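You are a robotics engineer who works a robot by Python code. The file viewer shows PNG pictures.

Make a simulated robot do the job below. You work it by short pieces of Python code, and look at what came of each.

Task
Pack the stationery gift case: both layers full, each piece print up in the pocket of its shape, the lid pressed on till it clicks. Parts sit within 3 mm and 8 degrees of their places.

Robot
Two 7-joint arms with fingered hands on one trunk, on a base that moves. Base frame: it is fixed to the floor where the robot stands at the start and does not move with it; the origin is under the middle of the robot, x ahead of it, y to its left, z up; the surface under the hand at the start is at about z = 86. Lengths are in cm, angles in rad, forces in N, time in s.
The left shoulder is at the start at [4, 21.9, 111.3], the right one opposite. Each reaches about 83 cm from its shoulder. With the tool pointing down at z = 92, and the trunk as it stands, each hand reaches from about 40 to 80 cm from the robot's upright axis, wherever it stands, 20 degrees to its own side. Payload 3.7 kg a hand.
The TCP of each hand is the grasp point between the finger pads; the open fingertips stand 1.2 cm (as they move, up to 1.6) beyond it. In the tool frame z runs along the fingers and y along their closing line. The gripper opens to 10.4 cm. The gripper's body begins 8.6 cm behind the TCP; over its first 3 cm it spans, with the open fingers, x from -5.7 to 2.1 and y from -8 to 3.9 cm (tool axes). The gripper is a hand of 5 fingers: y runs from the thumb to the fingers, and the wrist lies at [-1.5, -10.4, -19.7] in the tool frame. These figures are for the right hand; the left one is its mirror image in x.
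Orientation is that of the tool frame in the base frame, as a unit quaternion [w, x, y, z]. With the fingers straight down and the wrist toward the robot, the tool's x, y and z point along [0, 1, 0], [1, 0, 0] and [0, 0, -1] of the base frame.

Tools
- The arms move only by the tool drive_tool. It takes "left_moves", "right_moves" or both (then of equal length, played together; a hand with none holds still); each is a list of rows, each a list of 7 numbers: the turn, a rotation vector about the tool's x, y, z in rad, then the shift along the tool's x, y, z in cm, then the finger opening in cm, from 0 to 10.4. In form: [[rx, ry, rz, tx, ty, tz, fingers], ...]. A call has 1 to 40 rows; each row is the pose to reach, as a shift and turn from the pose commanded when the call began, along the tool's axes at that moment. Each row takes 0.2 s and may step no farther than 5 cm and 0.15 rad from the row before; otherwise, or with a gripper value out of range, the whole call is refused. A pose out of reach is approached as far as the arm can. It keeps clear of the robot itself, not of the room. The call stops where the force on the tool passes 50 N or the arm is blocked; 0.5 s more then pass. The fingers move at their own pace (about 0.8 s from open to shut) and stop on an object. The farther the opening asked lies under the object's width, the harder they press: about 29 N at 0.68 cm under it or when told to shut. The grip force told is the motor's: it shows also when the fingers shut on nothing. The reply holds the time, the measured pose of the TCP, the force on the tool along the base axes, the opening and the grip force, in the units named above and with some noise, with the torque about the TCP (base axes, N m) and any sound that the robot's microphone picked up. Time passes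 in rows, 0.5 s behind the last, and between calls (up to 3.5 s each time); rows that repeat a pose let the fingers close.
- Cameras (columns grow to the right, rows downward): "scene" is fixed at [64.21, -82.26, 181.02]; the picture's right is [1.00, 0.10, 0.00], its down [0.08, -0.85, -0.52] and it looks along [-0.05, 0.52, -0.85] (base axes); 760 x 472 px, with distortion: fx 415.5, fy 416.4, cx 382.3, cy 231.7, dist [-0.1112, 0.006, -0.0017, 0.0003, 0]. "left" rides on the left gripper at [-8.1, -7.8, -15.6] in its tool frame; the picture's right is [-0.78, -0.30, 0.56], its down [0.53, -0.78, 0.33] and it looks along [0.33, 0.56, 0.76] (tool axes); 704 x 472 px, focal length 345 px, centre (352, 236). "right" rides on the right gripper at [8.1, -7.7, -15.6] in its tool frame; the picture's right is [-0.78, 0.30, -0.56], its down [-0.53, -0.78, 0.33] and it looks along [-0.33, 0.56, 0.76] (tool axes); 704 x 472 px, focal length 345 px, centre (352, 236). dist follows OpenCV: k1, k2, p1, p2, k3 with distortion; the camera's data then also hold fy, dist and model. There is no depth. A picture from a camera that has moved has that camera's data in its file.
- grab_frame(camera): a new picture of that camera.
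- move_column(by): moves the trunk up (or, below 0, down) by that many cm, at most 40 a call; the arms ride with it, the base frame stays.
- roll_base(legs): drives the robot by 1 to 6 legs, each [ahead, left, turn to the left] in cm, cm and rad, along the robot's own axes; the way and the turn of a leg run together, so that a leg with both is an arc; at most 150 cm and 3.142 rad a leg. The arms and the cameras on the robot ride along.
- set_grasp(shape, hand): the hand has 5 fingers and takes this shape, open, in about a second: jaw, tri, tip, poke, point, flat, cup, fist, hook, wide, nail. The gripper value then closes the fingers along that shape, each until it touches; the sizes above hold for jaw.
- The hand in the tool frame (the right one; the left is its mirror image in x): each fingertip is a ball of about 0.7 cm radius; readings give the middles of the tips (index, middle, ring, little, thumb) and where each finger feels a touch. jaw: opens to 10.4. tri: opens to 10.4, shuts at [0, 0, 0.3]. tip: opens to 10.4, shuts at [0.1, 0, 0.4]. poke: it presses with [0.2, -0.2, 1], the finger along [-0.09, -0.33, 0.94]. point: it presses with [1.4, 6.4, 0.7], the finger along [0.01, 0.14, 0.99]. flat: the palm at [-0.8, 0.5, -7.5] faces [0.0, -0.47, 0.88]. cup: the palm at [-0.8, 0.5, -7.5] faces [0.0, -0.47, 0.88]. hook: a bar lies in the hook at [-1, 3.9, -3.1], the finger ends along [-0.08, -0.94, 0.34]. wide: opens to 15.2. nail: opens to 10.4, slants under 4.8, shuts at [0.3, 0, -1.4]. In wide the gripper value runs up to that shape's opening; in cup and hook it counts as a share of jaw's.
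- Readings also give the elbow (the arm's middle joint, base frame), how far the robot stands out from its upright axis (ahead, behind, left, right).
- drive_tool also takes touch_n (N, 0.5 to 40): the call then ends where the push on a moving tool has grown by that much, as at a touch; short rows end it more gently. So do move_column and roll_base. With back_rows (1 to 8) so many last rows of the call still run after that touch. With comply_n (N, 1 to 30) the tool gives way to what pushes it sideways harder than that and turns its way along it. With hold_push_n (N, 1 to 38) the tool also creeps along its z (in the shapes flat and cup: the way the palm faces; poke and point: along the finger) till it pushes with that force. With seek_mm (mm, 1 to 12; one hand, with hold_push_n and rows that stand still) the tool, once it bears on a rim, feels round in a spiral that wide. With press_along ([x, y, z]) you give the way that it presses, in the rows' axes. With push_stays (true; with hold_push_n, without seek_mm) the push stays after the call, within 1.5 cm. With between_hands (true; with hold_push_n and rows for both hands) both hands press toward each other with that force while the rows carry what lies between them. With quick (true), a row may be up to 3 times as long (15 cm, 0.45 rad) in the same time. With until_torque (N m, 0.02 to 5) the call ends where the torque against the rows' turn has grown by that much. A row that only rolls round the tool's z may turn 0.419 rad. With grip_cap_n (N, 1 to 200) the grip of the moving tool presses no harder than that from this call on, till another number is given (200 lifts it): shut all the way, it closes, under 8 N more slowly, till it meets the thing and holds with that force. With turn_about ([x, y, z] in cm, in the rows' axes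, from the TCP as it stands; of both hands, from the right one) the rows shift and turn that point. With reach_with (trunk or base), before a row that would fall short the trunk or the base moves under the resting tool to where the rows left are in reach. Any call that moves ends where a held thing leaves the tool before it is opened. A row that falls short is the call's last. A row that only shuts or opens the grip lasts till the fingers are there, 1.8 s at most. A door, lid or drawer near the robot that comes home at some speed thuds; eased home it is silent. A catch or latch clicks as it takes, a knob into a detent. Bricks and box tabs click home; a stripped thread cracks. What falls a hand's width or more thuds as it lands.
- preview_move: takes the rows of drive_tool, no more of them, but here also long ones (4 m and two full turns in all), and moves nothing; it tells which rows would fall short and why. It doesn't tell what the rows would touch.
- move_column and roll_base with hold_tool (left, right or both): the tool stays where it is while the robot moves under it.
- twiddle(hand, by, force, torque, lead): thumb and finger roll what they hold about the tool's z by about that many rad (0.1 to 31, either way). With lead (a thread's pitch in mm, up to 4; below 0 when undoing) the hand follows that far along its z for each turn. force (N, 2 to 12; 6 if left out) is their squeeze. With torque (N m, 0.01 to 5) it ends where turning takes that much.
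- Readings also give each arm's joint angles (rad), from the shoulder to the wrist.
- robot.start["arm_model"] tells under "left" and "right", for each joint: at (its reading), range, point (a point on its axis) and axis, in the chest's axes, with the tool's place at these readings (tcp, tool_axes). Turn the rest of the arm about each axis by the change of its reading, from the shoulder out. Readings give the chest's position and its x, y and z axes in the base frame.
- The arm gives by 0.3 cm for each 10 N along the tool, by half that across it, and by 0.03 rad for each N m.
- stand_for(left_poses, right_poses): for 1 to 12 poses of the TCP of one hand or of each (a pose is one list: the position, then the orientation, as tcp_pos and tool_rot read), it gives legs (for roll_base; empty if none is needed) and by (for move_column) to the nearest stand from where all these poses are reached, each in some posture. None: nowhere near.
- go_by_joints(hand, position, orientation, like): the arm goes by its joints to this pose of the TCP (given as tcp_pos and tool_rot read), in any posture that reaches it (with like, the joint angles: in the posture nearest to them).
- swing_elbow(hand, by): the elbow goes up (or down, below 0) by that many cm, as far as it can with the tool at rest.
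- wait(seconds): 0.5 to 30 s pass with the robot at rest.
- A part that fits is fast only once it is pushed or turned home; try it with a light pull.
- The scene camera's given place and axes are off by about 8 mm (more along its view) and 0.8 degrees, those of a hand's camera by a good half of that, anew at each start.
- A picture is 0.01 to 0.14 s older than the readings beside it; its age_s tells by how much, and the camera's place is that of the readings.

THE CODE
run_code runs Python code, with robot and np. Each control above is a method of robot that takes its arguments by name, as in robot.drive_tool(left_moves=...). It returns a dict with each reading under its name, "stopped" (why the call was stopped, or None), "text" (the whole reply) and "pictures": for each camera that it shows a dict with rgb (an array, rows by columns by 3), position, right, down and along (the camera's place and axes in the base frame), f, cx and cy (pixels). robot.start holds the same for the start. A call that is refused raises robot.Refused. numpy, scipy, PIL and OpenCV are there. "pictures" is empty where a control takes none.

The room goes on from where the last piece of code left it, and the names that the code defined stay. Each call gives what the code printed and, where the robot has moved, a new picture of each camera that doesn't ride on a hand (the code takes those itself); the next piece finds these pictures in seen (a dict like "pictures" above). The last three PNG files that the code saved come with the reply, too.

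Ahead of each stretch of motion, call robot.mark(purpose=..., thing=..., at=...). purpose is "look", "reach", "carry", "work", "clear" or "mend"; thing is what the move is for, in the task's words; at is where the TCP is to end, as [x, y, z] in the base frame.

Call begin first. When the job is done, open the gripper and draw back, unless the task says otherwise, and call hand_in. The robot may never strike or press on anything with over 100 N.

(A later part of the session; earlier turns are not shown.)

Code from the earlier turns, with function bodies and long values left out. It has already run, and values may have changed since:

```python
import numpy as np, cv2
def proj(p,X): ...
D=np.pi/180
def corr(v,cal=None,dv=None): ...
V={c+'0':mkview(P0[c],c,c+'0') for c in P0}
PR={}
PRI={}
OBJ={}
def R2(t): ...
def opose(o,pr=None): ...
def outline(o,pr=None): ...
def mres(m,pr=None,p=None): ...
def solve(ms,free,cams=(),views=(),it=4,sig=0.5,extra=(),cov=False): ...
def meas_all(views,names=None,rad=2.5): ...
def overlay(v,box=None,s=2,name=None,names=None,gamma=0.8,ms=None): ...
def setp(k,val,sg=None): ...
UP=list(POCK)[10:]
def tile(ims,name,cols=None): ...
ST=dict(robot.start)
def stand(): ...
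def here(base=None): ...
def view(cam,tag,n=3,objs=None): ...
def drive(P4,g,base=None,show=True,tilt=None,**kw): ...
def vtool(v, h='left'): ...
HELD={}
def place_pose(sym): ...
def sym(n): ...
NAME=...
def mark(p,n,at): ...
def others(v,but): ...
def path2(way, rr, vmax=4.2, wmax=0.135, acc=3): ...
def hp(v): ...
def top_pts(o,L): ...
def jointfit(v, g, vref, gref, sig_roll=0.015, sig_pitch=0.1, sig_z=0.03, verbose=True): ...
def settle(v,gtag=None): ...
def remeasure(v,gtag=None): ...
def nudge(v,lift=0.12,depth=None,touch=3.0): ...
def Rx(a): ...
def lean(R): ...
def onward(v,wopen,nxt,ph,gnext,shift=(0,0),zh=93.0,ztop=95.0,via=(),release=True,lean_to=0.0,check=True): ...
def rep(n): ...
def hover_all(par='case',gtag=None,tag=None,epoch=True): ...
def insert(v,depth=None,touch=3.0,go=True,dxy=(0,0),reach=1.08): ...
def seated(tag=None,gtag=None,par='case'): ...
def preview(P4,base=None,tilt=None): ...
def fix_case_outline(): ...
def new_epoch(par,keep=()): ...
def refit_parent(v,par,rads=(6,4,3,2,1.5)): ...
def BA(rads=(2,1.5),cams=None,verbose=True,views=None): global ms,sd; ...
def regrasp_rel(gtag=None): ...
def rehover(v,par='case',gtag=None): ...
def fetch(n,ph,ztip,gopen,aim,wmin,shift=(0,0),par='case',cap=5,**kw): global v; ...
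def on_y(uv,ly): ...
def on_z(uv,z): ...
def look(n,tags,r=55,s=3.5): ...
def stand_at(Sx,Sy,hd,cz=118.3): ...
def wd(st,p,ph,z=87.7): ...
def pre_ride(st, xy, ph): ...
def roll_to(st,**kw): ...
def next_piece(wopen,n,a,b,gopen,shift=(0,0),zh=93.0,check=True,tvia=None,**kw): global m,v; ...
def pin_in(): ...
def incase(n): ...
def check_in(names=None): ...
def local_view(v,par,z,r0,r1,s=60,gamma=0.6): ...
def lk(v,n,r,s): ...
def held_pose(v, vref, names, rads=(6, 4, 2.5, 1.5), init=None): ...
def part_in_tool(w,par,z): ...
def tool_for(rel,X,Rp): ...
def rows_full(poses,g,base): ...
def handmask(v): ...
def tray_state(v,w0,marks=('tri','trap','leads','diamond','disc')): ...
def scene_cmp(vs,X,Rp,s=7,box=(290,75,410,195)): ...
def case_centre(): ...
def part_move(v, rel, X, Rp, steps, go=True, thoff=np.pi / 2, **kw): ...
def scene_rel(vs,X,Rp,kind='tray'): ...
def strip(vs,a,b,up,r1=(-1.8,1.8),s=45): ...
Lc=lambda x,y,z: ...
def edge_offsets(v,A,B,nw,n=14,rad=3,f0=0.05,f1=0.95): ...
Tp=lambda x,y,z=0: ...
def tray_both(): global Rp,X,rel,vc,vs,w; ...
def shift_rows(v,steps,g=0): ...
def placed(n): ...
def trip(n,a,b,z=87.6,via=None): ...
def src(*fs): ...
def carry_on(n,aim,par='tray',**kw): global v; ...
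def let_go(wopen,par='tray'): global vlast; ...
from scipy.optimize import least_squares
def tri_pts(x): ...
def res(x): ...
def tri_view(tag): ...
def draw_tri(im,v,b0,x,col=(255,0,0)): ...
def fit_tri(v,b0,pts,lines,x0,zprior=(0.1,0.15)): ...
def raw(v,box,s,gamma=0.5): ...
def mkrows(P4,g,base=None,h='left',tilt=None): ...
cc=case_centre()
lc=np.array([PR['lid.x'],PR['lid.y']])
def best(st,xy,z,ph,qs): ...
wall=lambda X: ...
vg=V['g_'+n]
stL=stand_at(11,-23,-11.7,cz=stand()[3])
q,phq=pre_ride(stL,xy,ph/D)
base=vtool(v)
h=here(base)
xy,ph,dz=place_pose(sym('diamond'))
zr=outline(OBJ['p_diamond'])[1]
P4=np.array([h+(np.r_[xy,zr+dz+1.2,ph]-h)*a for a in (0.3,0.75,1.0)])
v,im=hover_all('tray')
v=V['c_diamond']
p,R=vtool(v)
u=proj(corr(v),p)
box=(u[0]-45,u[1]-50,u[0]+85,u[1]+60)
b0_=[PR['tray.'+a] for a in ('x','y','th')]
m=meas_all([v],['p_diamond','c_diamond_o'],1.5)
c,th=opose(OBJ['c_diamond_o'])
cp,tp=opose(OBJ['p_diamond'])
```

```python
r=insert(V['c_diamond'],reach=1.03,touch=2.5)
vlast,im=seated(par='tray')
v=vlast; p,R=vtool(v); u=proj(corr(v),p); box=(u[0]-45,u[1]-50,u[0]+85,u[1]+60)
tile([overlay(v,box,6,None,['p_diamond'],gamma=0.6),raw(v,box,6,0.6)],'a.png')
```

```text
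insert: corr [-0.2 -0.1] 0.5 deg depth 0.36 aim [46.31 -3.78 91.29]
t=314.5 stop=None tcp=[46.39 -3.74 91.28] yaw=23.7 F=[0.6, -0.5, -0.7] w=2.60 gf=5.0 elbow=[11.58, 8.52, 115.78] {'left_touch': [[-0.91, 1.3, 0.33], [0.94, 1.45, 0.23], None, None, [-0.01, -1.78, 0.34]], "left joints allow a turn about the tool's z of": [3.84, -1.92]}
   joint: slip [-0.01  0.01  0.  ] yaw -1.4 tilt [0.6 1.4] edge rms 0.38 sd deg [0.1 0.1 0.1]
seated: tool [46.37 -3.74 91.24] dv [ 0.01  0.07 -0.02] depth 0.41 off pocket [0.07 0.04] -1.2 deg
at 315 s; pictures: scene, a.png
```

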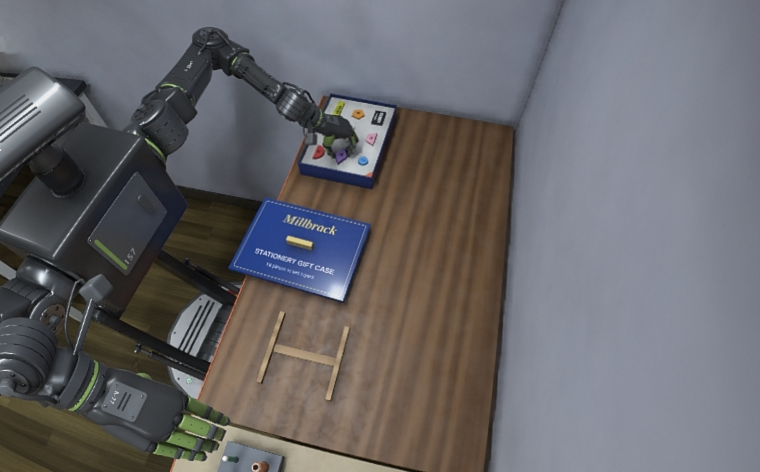

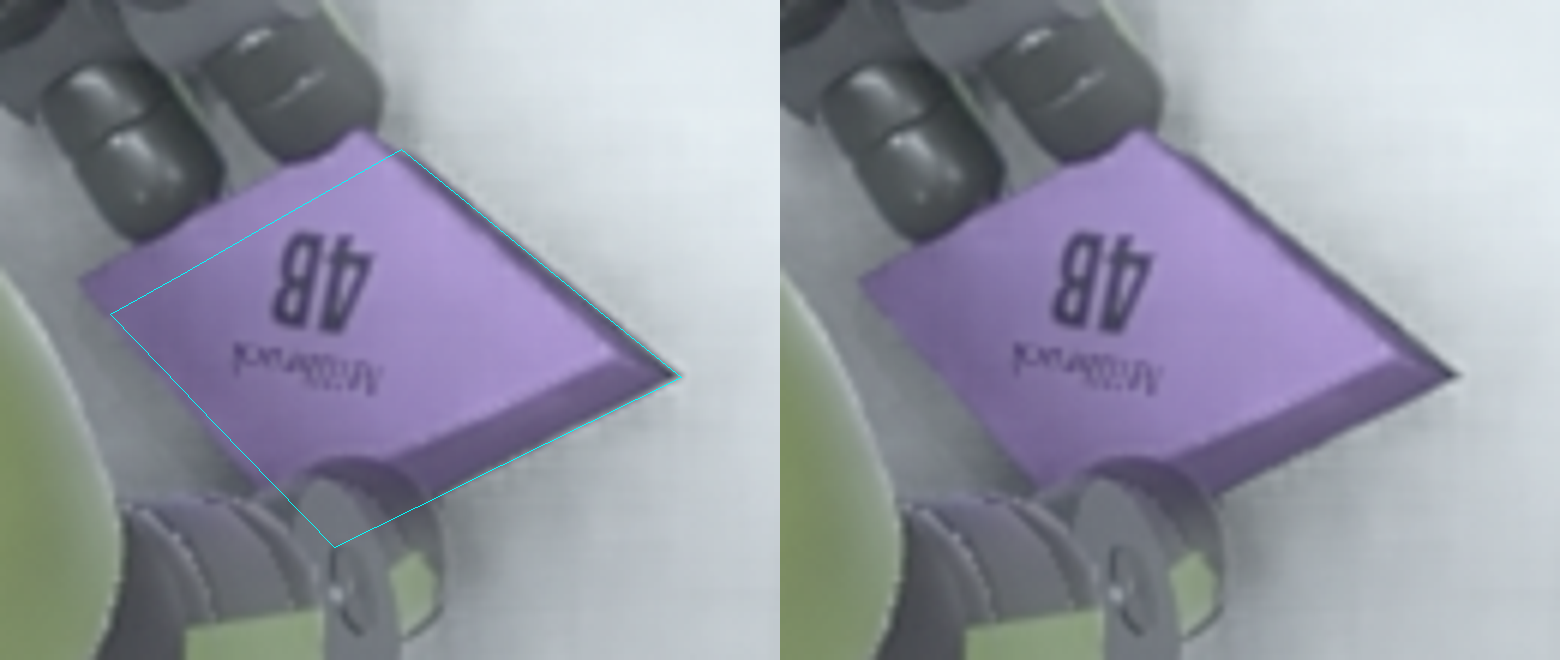

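```python
let_go(3.6)
overlay(vlast,None,1.6,'b.png',[k for k in vlast['objs'] if k.startswith('in_')])
```

```text
t=315.2 stop=None tcp=[46.42 -3.76 91.28] yaw=23.7 F=[0.7, 0.2, -0.2] w=2.99 gf=0.1 elbow=[11.53, 8.84, 116.06] {"left joints allow a turn about the tool's z of": [3.84, -1.92]}
at 315 s; pictures: scene, a.png, b.png
```

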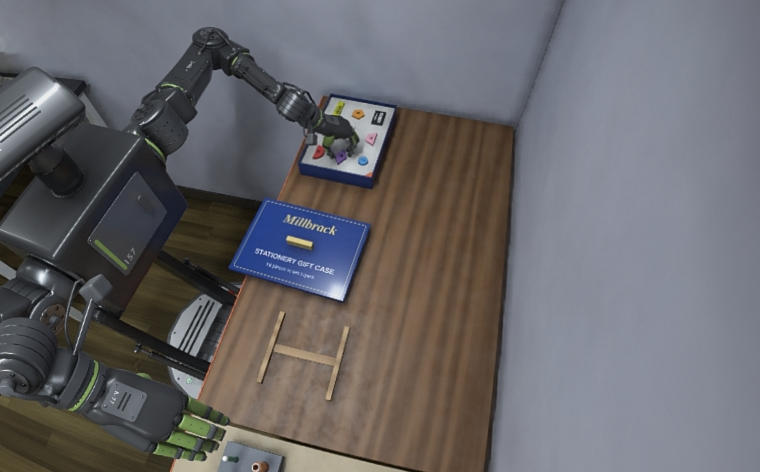

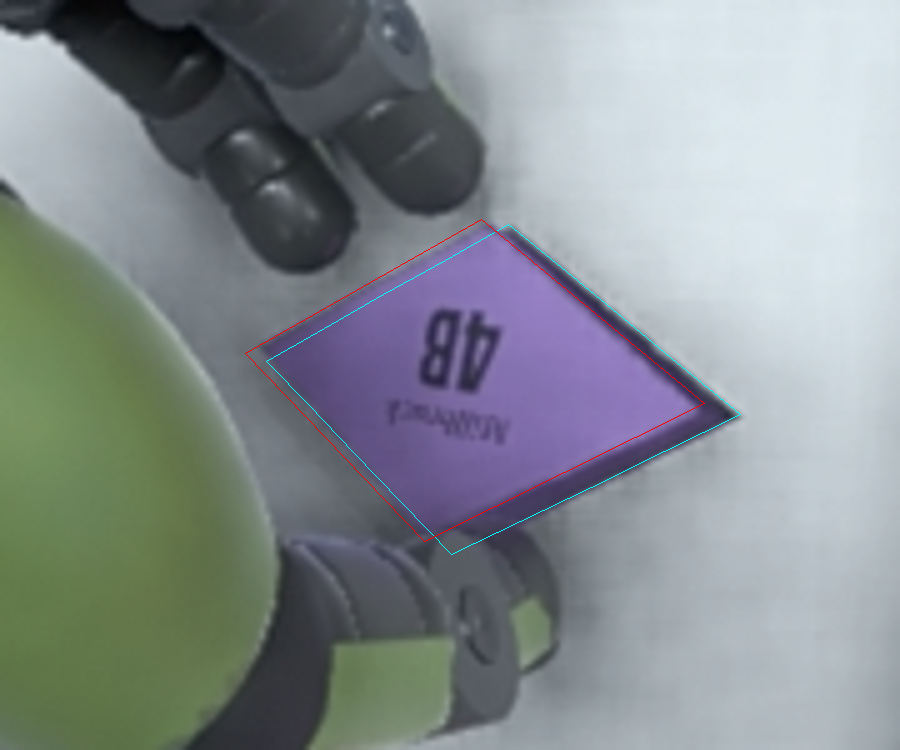

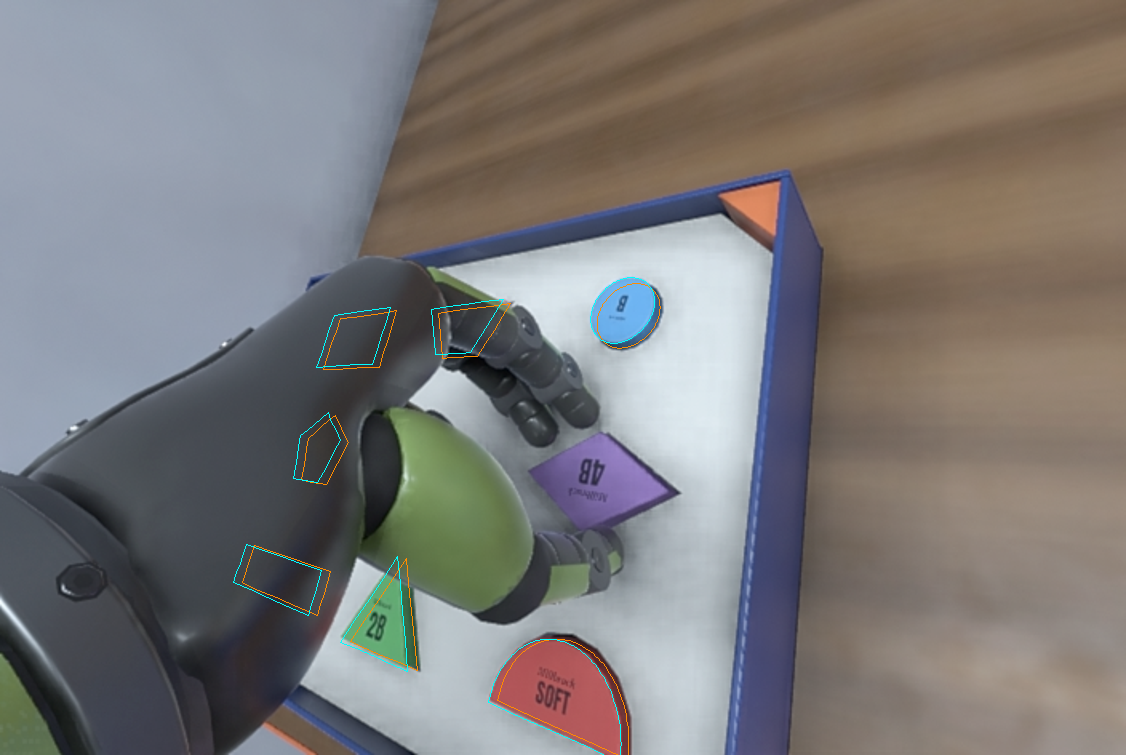

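```python
placed('diamond'); HELD.clear()
for t in ('c_pent','c_high','h_triup'): V[t]['objs']=[k for k in V[t]['objs'] if not k.startswith('in_tri')]
check_in(UP)
print(OBJ['lid'],OBJ['lhandle'],{k:round(float(PR[k]),2) for k in PR if k.startswith(('lid','lhandle','case.','caseo','lh.'))})
vr=view('right','r_lid'); overlay(vr,None,1.6,'a.png',['lid','lhandle']); del V['r_lid']
vsn=view('scene','s_lid',6); u=proj(corr(vsn),np.r_[lc,88]); box=(u[0]-90,u[1]-70,u[0]+90,u[1]+70)
vsn['objs'].append('lhandle'); tile([overlay(vsn,box,4,None,['lid','lhandle']),raw(vsn,box,4,0.8)],'b.png'); del V['s_lid']
print([t for t,w in V.items() if w['cam']=='left' and all(0<q<b for q,b in zip(proj(corr(w),np.r_[lc,88]),(704,472))) and (np.r_[lc,88]-w['position'])@w['along']>0])
```

```text
half in pocket: dx -0.03 dy 0.05 dth -0.3 dz 0.05 +-0.01 (8 views)
tri in pocket: dx 0.10 dy -0.04 dth -0.1 dz 0.07 +-0.01 (4 views)
high in pocket: dx -0.02 dy -0.03 dth -0.5 dz 0.03 +-0.01 (6 views)
pent in pocket: dx -0.05 dy -0.06 dth -1.2 dz -0.00 +-0.01 (2 views)
disc in pocket: dx 0.00 dy -0.01 dth 0.0 dz -0.00 +-0.04 (3 views)
leads in pocket: dx -0.06 dy -0.21 dth 0.0 dz 0.37 +-0.03 (1 views)
{'kind': 'rect', 's': ['lid.s0', 'lid.s1'], 'x': 0, 'y': 0, 'th': 0, 'zt': ['zT', 'lid.h'], 'zb': 'zT', 'maxn': 40, 'usebottom': False, 'par': ('lid.x', 'lid.y', 'lid.th')} {'kind': 'rect', 's': ['lh.s0', 'lh.s1'], 'x': 'lh.x', 'y': 'lh.y', 'th': 0, 'par': ('lid.x', 'lid.y', 'lid.th'), 'zt': ['zT', 'lid.h', 'lh.h'], 'zb': ['zT', 'lid.h']} {'case.x': 47.84, 'case.y': 4.28, 'case.th': -0.17, 'case.h': 5.21, 'case.s0': 21.7, 'case.s1': 29.63, 'lid.s0': 29.55, 'lid.s1': 21.78, 'lid.x': 40.06, 'lid.y': -33.37, 'lid.th': -0.2, 'lid.h': 2.58, 'caseo.x': -0.14, 'caseo.y': 0.26, 'lh.s0': 7.0, 'lh.s1': 1.4, 'lh.x':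 0.0, 'lh.y': 0.0, 'lh.h': 1.5}
['c_notes', 'c_trap']
at 315 s; pictures: a.png, b.png
```

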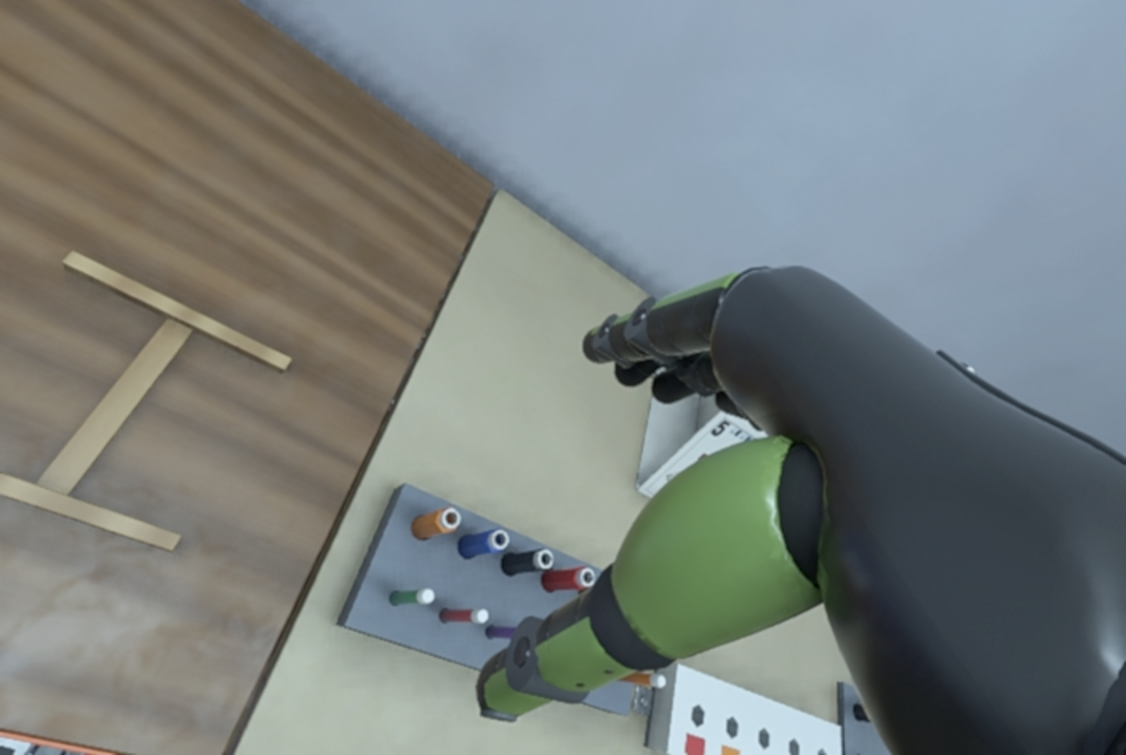

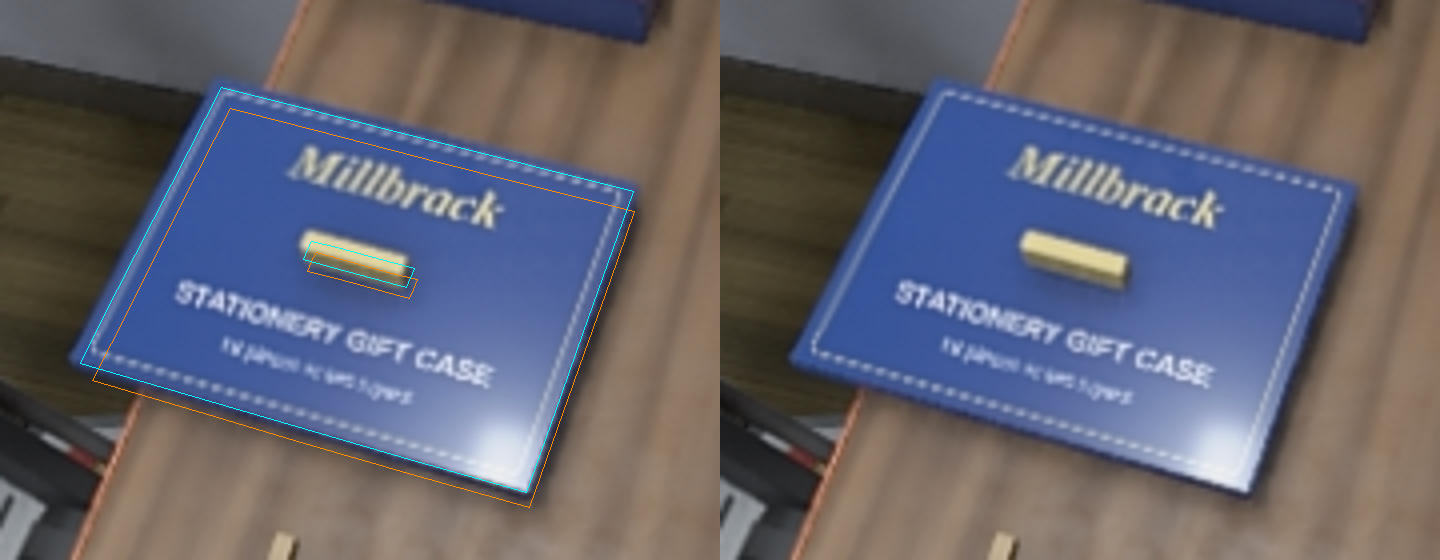

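```python
w=V['c_trap']; k=[q for q in w['objs'] if q.split('@')[0]=='in_leads']; PR['in_leads.x']=PR['p_leads.x']; PR['in_leads.y']=PR['p_leads.y']; PR['in_leads.dz']=0.
ut=proj(corr(w),np.r_[opose(OBJ[k[0]])[0],90.5]); box=(ut[0]-80,ut[1]-65,ut[0]+80,ut[1]+65)
tile([overlay(w,box,5,None,k,gamma=0.5),raw(w,box,5,0.5)],'a.png')
vsn=view('scene','s_case',8); del V['s_case']; u=proj(corr(vsn),np.r_[cc,90]); box=(u[0]-58,u[1]-55,u[0]+58,u[1]+55); raw(vsn,box,8,0.9).save('b.png')
```

```text
at 315 s; pictures: a.png, b.png
```

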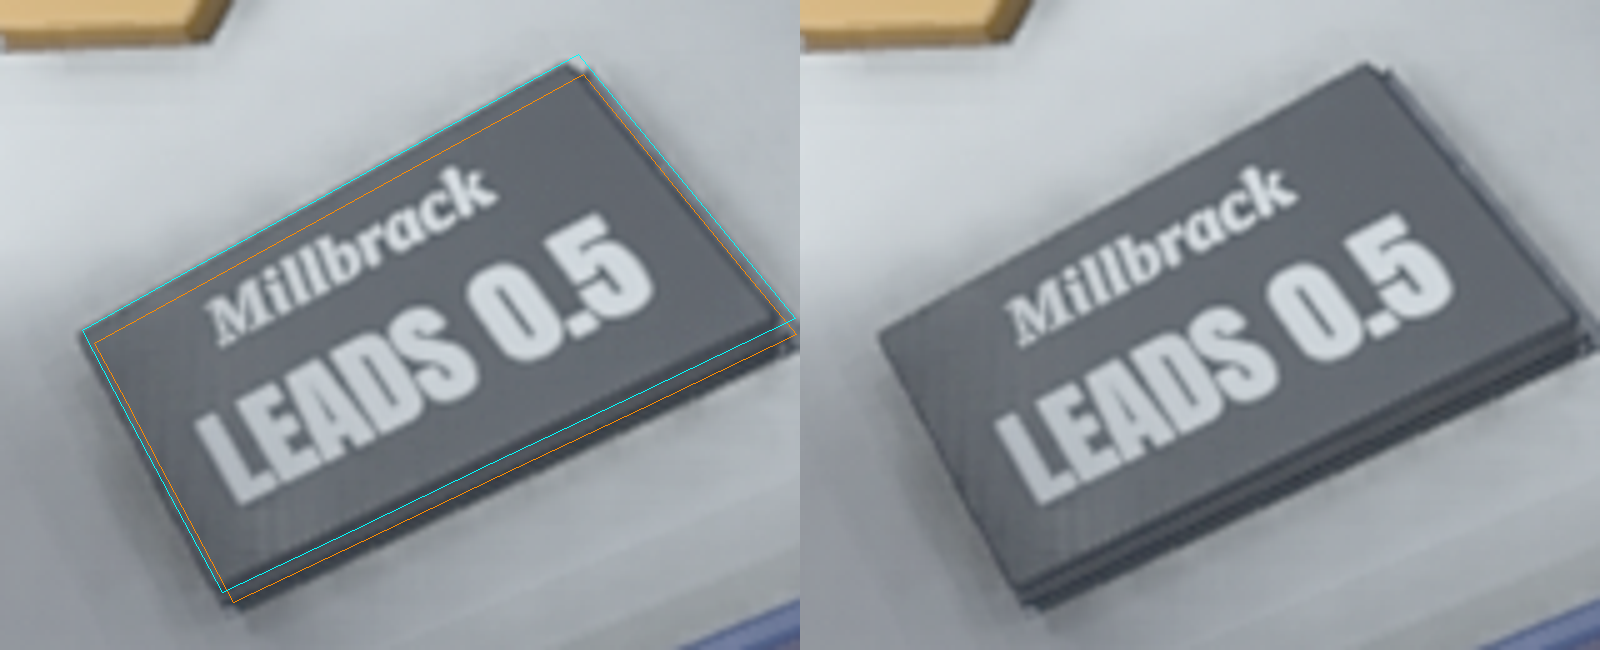

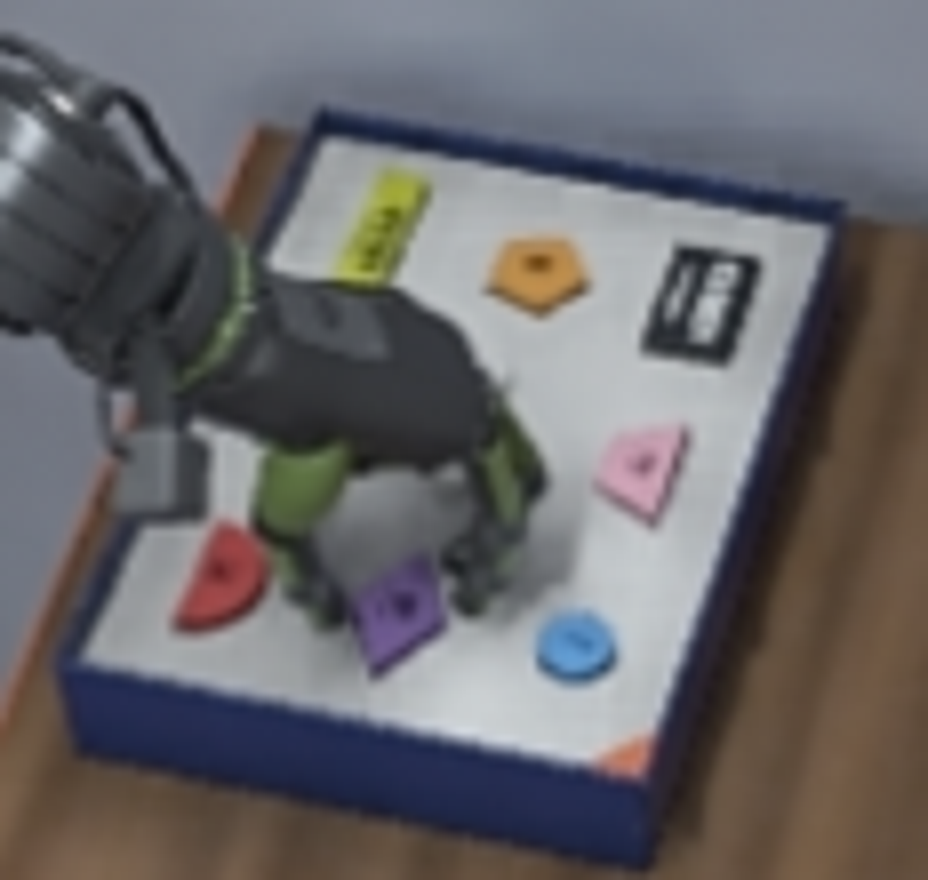

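```python
base=vtool(vlast); h=here(base); phl=PR['lid.th']-90*D; xyl=lc+[-0.4,0.4]
P4=path2([h,[h[0],h[1],95.8,h[3]],[45.5,-19,96,(h[3]+phl)/2],[*xyl,95.0,phl]],[2.0,6.0]); print(len(P4),P4[::3].round(2))
T=path2([[*xyl,89.8,phl],[*xyl,96,phl],[*cc,96.5,-9.6*D],[*cc,93,-9.6*D]],[2,2])
ok=preview(np.vstack([P4[::2],P4[-1],[*xyl,89.8,phl],T[::2],T[-1]]),base); print(NAME.get('lid'))
if ok:
    g=np.where((P4[:,2]>93.5).cumsum()>0,3.0,3.6)
    robot.mark(purpose='reach',thing='lid',at=[round(float(a),1) for a in (*xyl,89.9)]); drive(P4,g,base); print(ST['left_joint angles'])
    v=view('left','h_lid',6); handmask(v); v['objs'].append('lhandle'); overlay(v,None,2,'a.png',['lid','lhandle'])
```

```text
21 [[ 46.34  -3.79  92.02   0.42]
 [ 46.21  -6.21  95.83   0.24]
 [ 45.91 -11.63  95.9   -0.15]
 [ 45.46 -17.01  95.94  -0.54]
 [ 44.13 -22.18  95.76  -0.93]
 [ 42.09 -27.17  95.42  -1.31]
 [ 40.18 -31.73  95.09  -1.67]]
preview: every row is in reach
None
t=320.5 stop=None tcp=[ 39.6  -32.9   94.92] yaw=-101.4 F=[0.5, 0.5, -0.8] w=3.07 gf=0.0 elbow=[29.89, 2.36, 120.3] {"left joints allow a turn about the tool's z of": [2.967, -0.873]}
[1.766, 1.196, -1.927, 2.154, 2.002, -0.892, -0.817]
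at 321 s; pictures: scene, a.png
```

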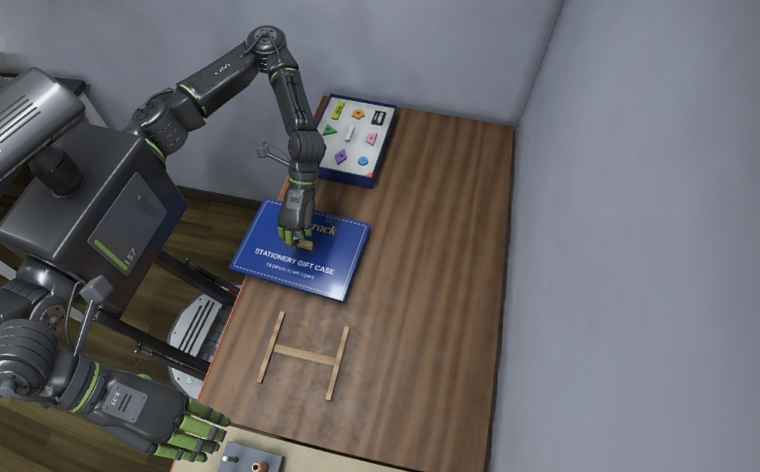

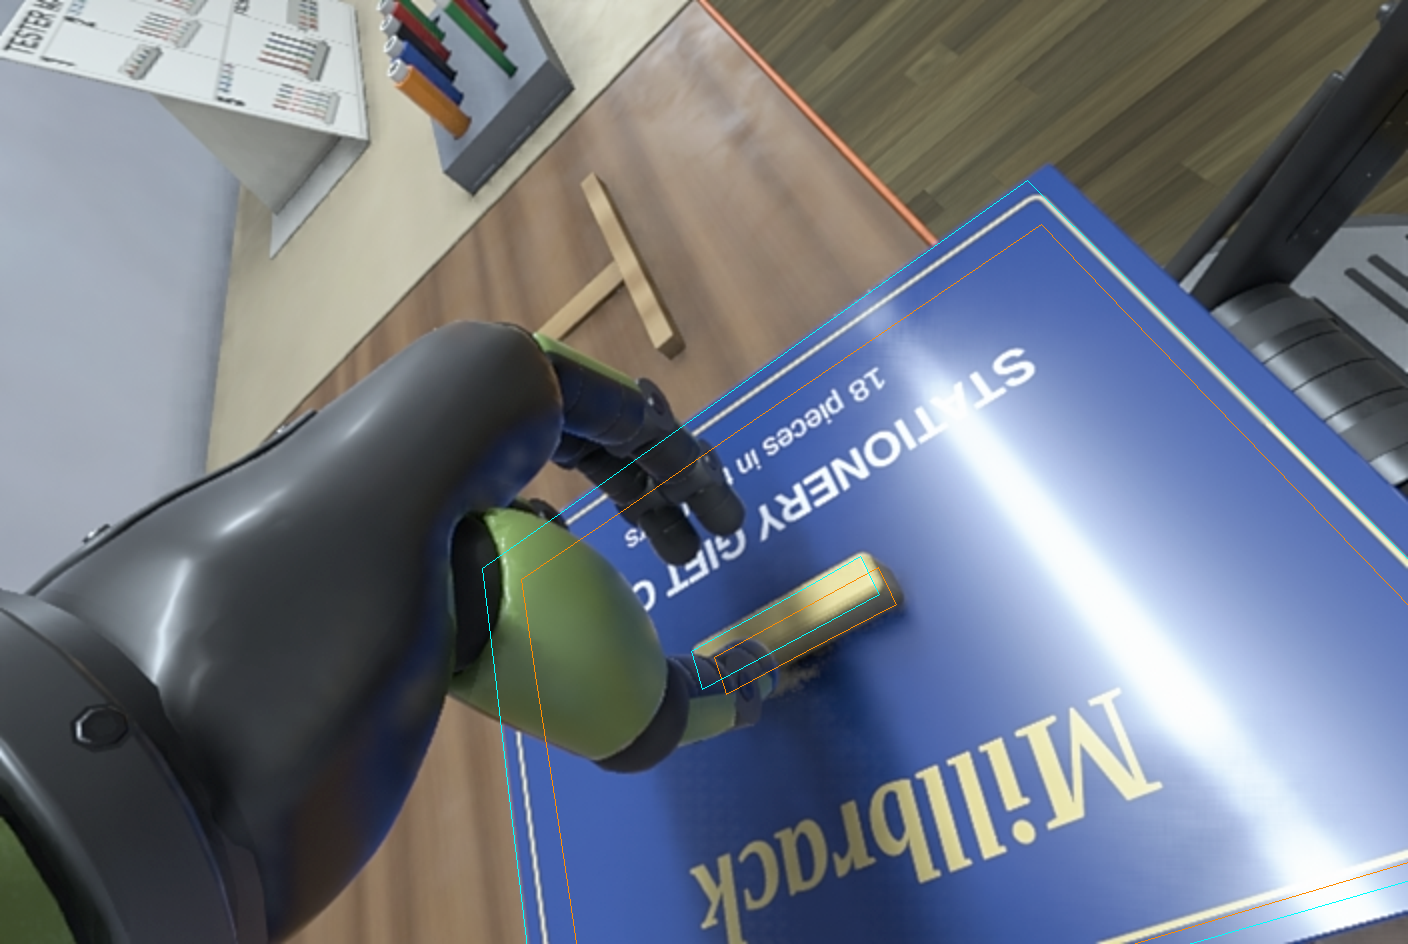

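```python
P,zt,zb=outline(OBJ['lid']); cand=[]
for t,w in V.items():
    if w['cam']=='scene' or t=='h_lid': continue
    vis=[]
    for i,q in enumerate(np.vstack([P,(P+np.roll(P,1,0))/2])):
        X=np.r_[q,88]; 
        if (X-w['position'])@w['along']>5:
            u=proj(corr(w),X)
            if 5<u[0]<700 and 5<u[1]<468: vis.append((i,int(u[0]),int(u[1]),int(np.linalg.norm(X-w['position']))))
    if vis: print(t,w['cam'],w['position'].round(0),vis)
print(P.round(1))
```

```text
right0 right [ 33. -18. 131.] [(0, 380, 329, 54), (1, 272, 232, 49), (2, 70, 458, 43), (4, 334, 426, 50), (5, 329, 283, 51), (6, 194, 318, 43)]
right1 right [ 29. -58. 138.] [(0, 73, 173, 56)]
c_tear left [ 43. -13. 106.] [(1, 611, 32, 26)]
h_staples left [ 51. -29. 108.] [(0, 538, 80, 27), (1, 489, 440, 21), (5, 516, 237, 21)]
g_staples left [ 52. -28. 103.] [(0, 517, 15, 24), (1, 460, 444, 16), (5, 493, 193, 17)]
h_tape left [ 52. -41. 109.] [(0, 620, 256, 21), (5, 535, 465, 21)]
g_tape left [ 52. -41. 103.] [(0, 621, 219, 16)]
c_tape left [ 31.  10. 106.] [(1, 266, 55, 47), (6, 369, 5, 38)]
c_notes left [ 33.   6. 106.] [(0, 182, 118, 59), (1, 178, 235, 43), (2, 395, 53, 31), (4, 250, 48, 53), (5, 180, 169, 50), (6, 269, 159, 35)]
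c_paint left [ 37.   6. 106.] [(1, 296, 66, 41), (6, 426, 8, 34)]
c_ink left [ 47.  12. 106.] [(0, 229, 28, 62), (1, 242, 116, 42), (5, 235, 66, 52), (6, 344, 20, 39)]
h_half left [ 73.  -3. 108.] [(1, 463, 11, 34)]
c_half left [ 30. -44. 107.] [(4, 457, 461, 20)]
c_disc left [ 42.  -9. 108.] [(1, 511, 47, 30)]
c_trap left [ 63.  11. 108.] [(2, 168, 244, 50), (3, 84, 309, 68), (4, 62, 413, 63), (6, 159, 358, 44), (7, 122, 279, 59)]
[[ 52.4 -47. ]
 [ 56.7 -25.6]
 [ 27.7 -19.8]
 [ 23.4 -41.2]]
at 321 s; pictures: none, as the robot has not moved
```

```python
ims=[]
for t,box in (('g_staples',(400,0,640,472)),('g_tape',(464,0,704,472)),('h_tape',(464,0,704,472))):
    ims.append(overlay(V[t],box,2,None,[],gamma=0.6) if False else raw(V[t],box,2,0.6))
tile(ims,'a.png')
tile([raw(V['c_notes'],(140,10,440,260),3,0.6),raw(V['c_paint'],(240,0,480,200),3,0.6)],'b.png')
```

```text
at 321 s; pictures: a.png, b.png
```

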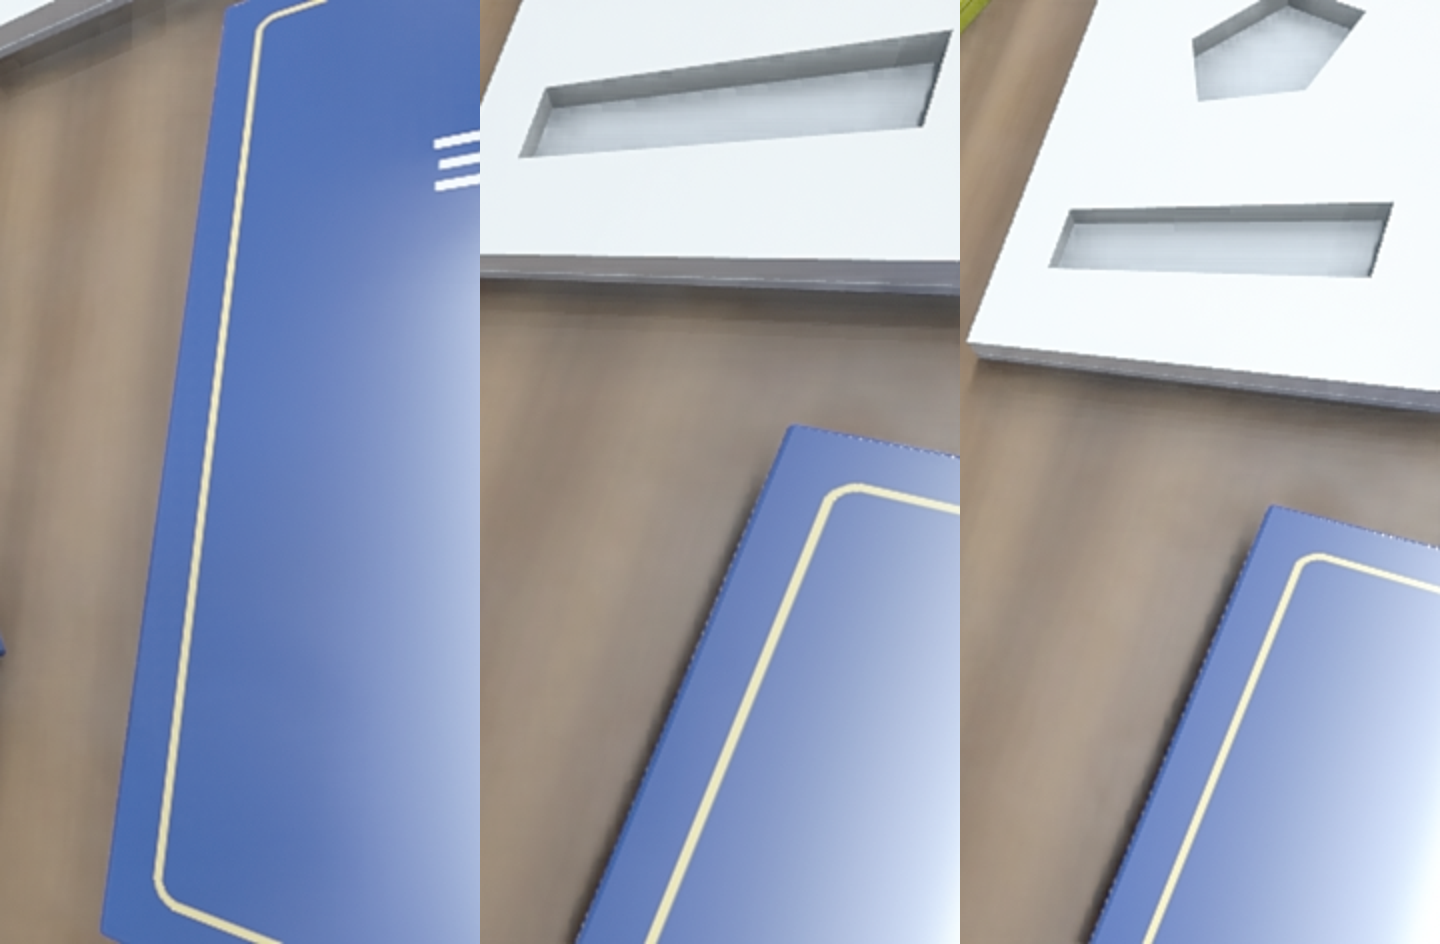

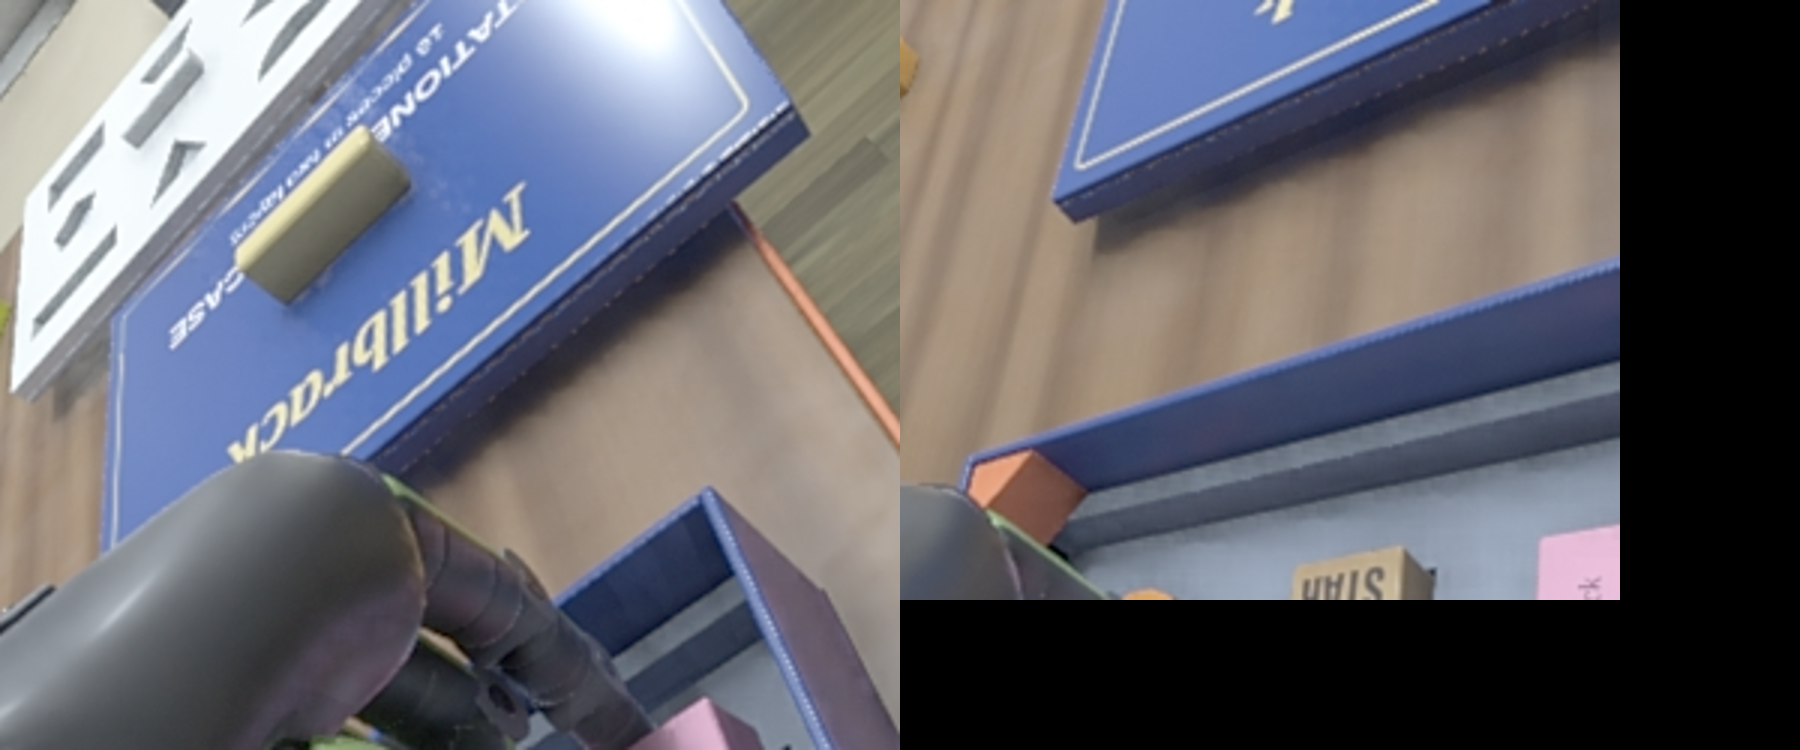

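```python
def px(o,q,s): return np.array(o)+(np.array(q)+.5)/s-.5
OB=[('c_notes',2,1,px((140,10),(790,103),3)),('c_notes',2,0,px((140,10),(810,133),3)),('c_notes',0,1,px((140,10),(113,315),3)),
    ('c_paint',1,1,px((240,0),(156,198),3)),('c_paint',1,0,px((240,0),(178,222),3)),('g_tape',0,1,px((464,0),(311,426),2)),('h_tape',0,1,px((464,0),(311,505),2)),
    ('g_staples',1,1,px((400,0),(102,932),2)),('h_lid',3,1,px((0,0),(1048,164),2))]
SG=np.array([[1,-1],[1,1],[-1,1],[-1,-1]])
def res(x):
    C=x[:2]+(SG*x[3:5]/2)@R2(x[2]).T
    return np.concatenate([proj(corr(V[t]),np.r_[C[i],PR['zT']+(x[5] if top else x[6])])-u for t,i,top,u in OB])
s=least_squares(res,[40,-33,-0.2,30.4,22.4,3,1.4]); print(s.x.round(2),s.x[2]/D,s.fun.round(1))
for k,q in zip(('x','y','th','s0','s1','h'),s.x): PR['lid.'+k]=q; PRI['lid.'+k]=(q,1.0 if k!='th' else 0.1)
OBJ['lid']['zb']=['zT',setp('lid.b',s.x[6],0.5)]; OBJ['lid']['usebottom']=True
LV=['c_notes','c_paint','g_tape','h_tape','g_staples','h_staples','h_lid','c_tear','c_ink','c_disc','c_half','c_tape']
for t in LV:
    if 'lid' not in V[t]['objs']: V[t]['objs'].append('lid')
    print(t,V[t].get('skip'),V[t]['dv'].round(2))
free=['lid.'+k for k in ('x','y','th','s0','s1','h','b')]
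for rad in (3,2,1.5):
    m=meas_all([V[t] for t in LV],['lid'],rad); sd=solve(m,free,sig=rad/4,cov=True)
print({k:(round(float(PR[k]),3),round(float(sd[k]),3)) for k in free})
for mm in m: rr=mres(mm); print(mm['v']['tag'],len(rr),rr.mean().round(2),rr.std().round(2))
overlay(V['h_lid'],None,2,'a.png',['lid','lhandle'],ms=[mm for mm in m if mm['v']['tag']=='h_lid'])
tile([overlay(V['c_notes'],(140,10,440,260),3,None,['lid','lhandle'],gamma=0.6),overlay(V['c_paint'],(240,0,480,200),3,None,['lid'],gamma=0.6)],'b.png')
```

```text
[ 39.73 -32.98  -0.2   30.42  22.39   2.46   1.26] -11.21525481514865 [-0.1 -1.2  0.   0.2 -0.2  1.1 -1.3  0.4 -0.8  0.5  0.3 -0.7 -0.  -0.   0.7 -0.   0.5  1.5]
c_notes None [ 0.   -0.   -0.   -0.01 -0.01 -0.03]
c_paint None [-0.   -0.   -0.   -0.    0.03  0.02]
g_tape None [ 0.    0.   -0.    0.05  0.01 -0.02]
h_tape None [ 0.    0.   -0.   -0.02 -0.02  0.03]
g_staples None [-0.    0.    0.    0.08 -0.01  0.03]
h_staples None [-0.    0.   -0.    0.04  0.   -0.01]
h_lid None [0. 0. 0. 0. 0. 0.]
c_tear None [-0.   -0.   -0.   -0.03  0.   -0.01]
c_ink None [ 0.   -0.    0.    0.01  0.01  0.05]
c_disc None [-0.   -0.   -0.   -0.02  0.03 -0.01]
c_half None [-0.    0.   -0.    0.    0.02  0.03]
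c_tape None [-0.    0.    0.    0.02 -0.    0.  ]
{'lid.x': (39.695, 0.009), 'lid.y': (-32.91, 0.032), 'lid.th': (-0.199, 0.001), 'lid.s0': (30.392, 0.036), 'lid.s1': (22.766, 0.023), 'lid.h': (2.58, 0.021), 'lid.b': (1.351, 0.028)}
c_notes 103 0.14 0.42
c_paint 58 0.07 0.3
h_lid 61 0.09 0.42
c_ink 78 -0.03 0.41
c_tape 54 -0.03 0.32
at 321 s; pictures: a.png, b.png
```

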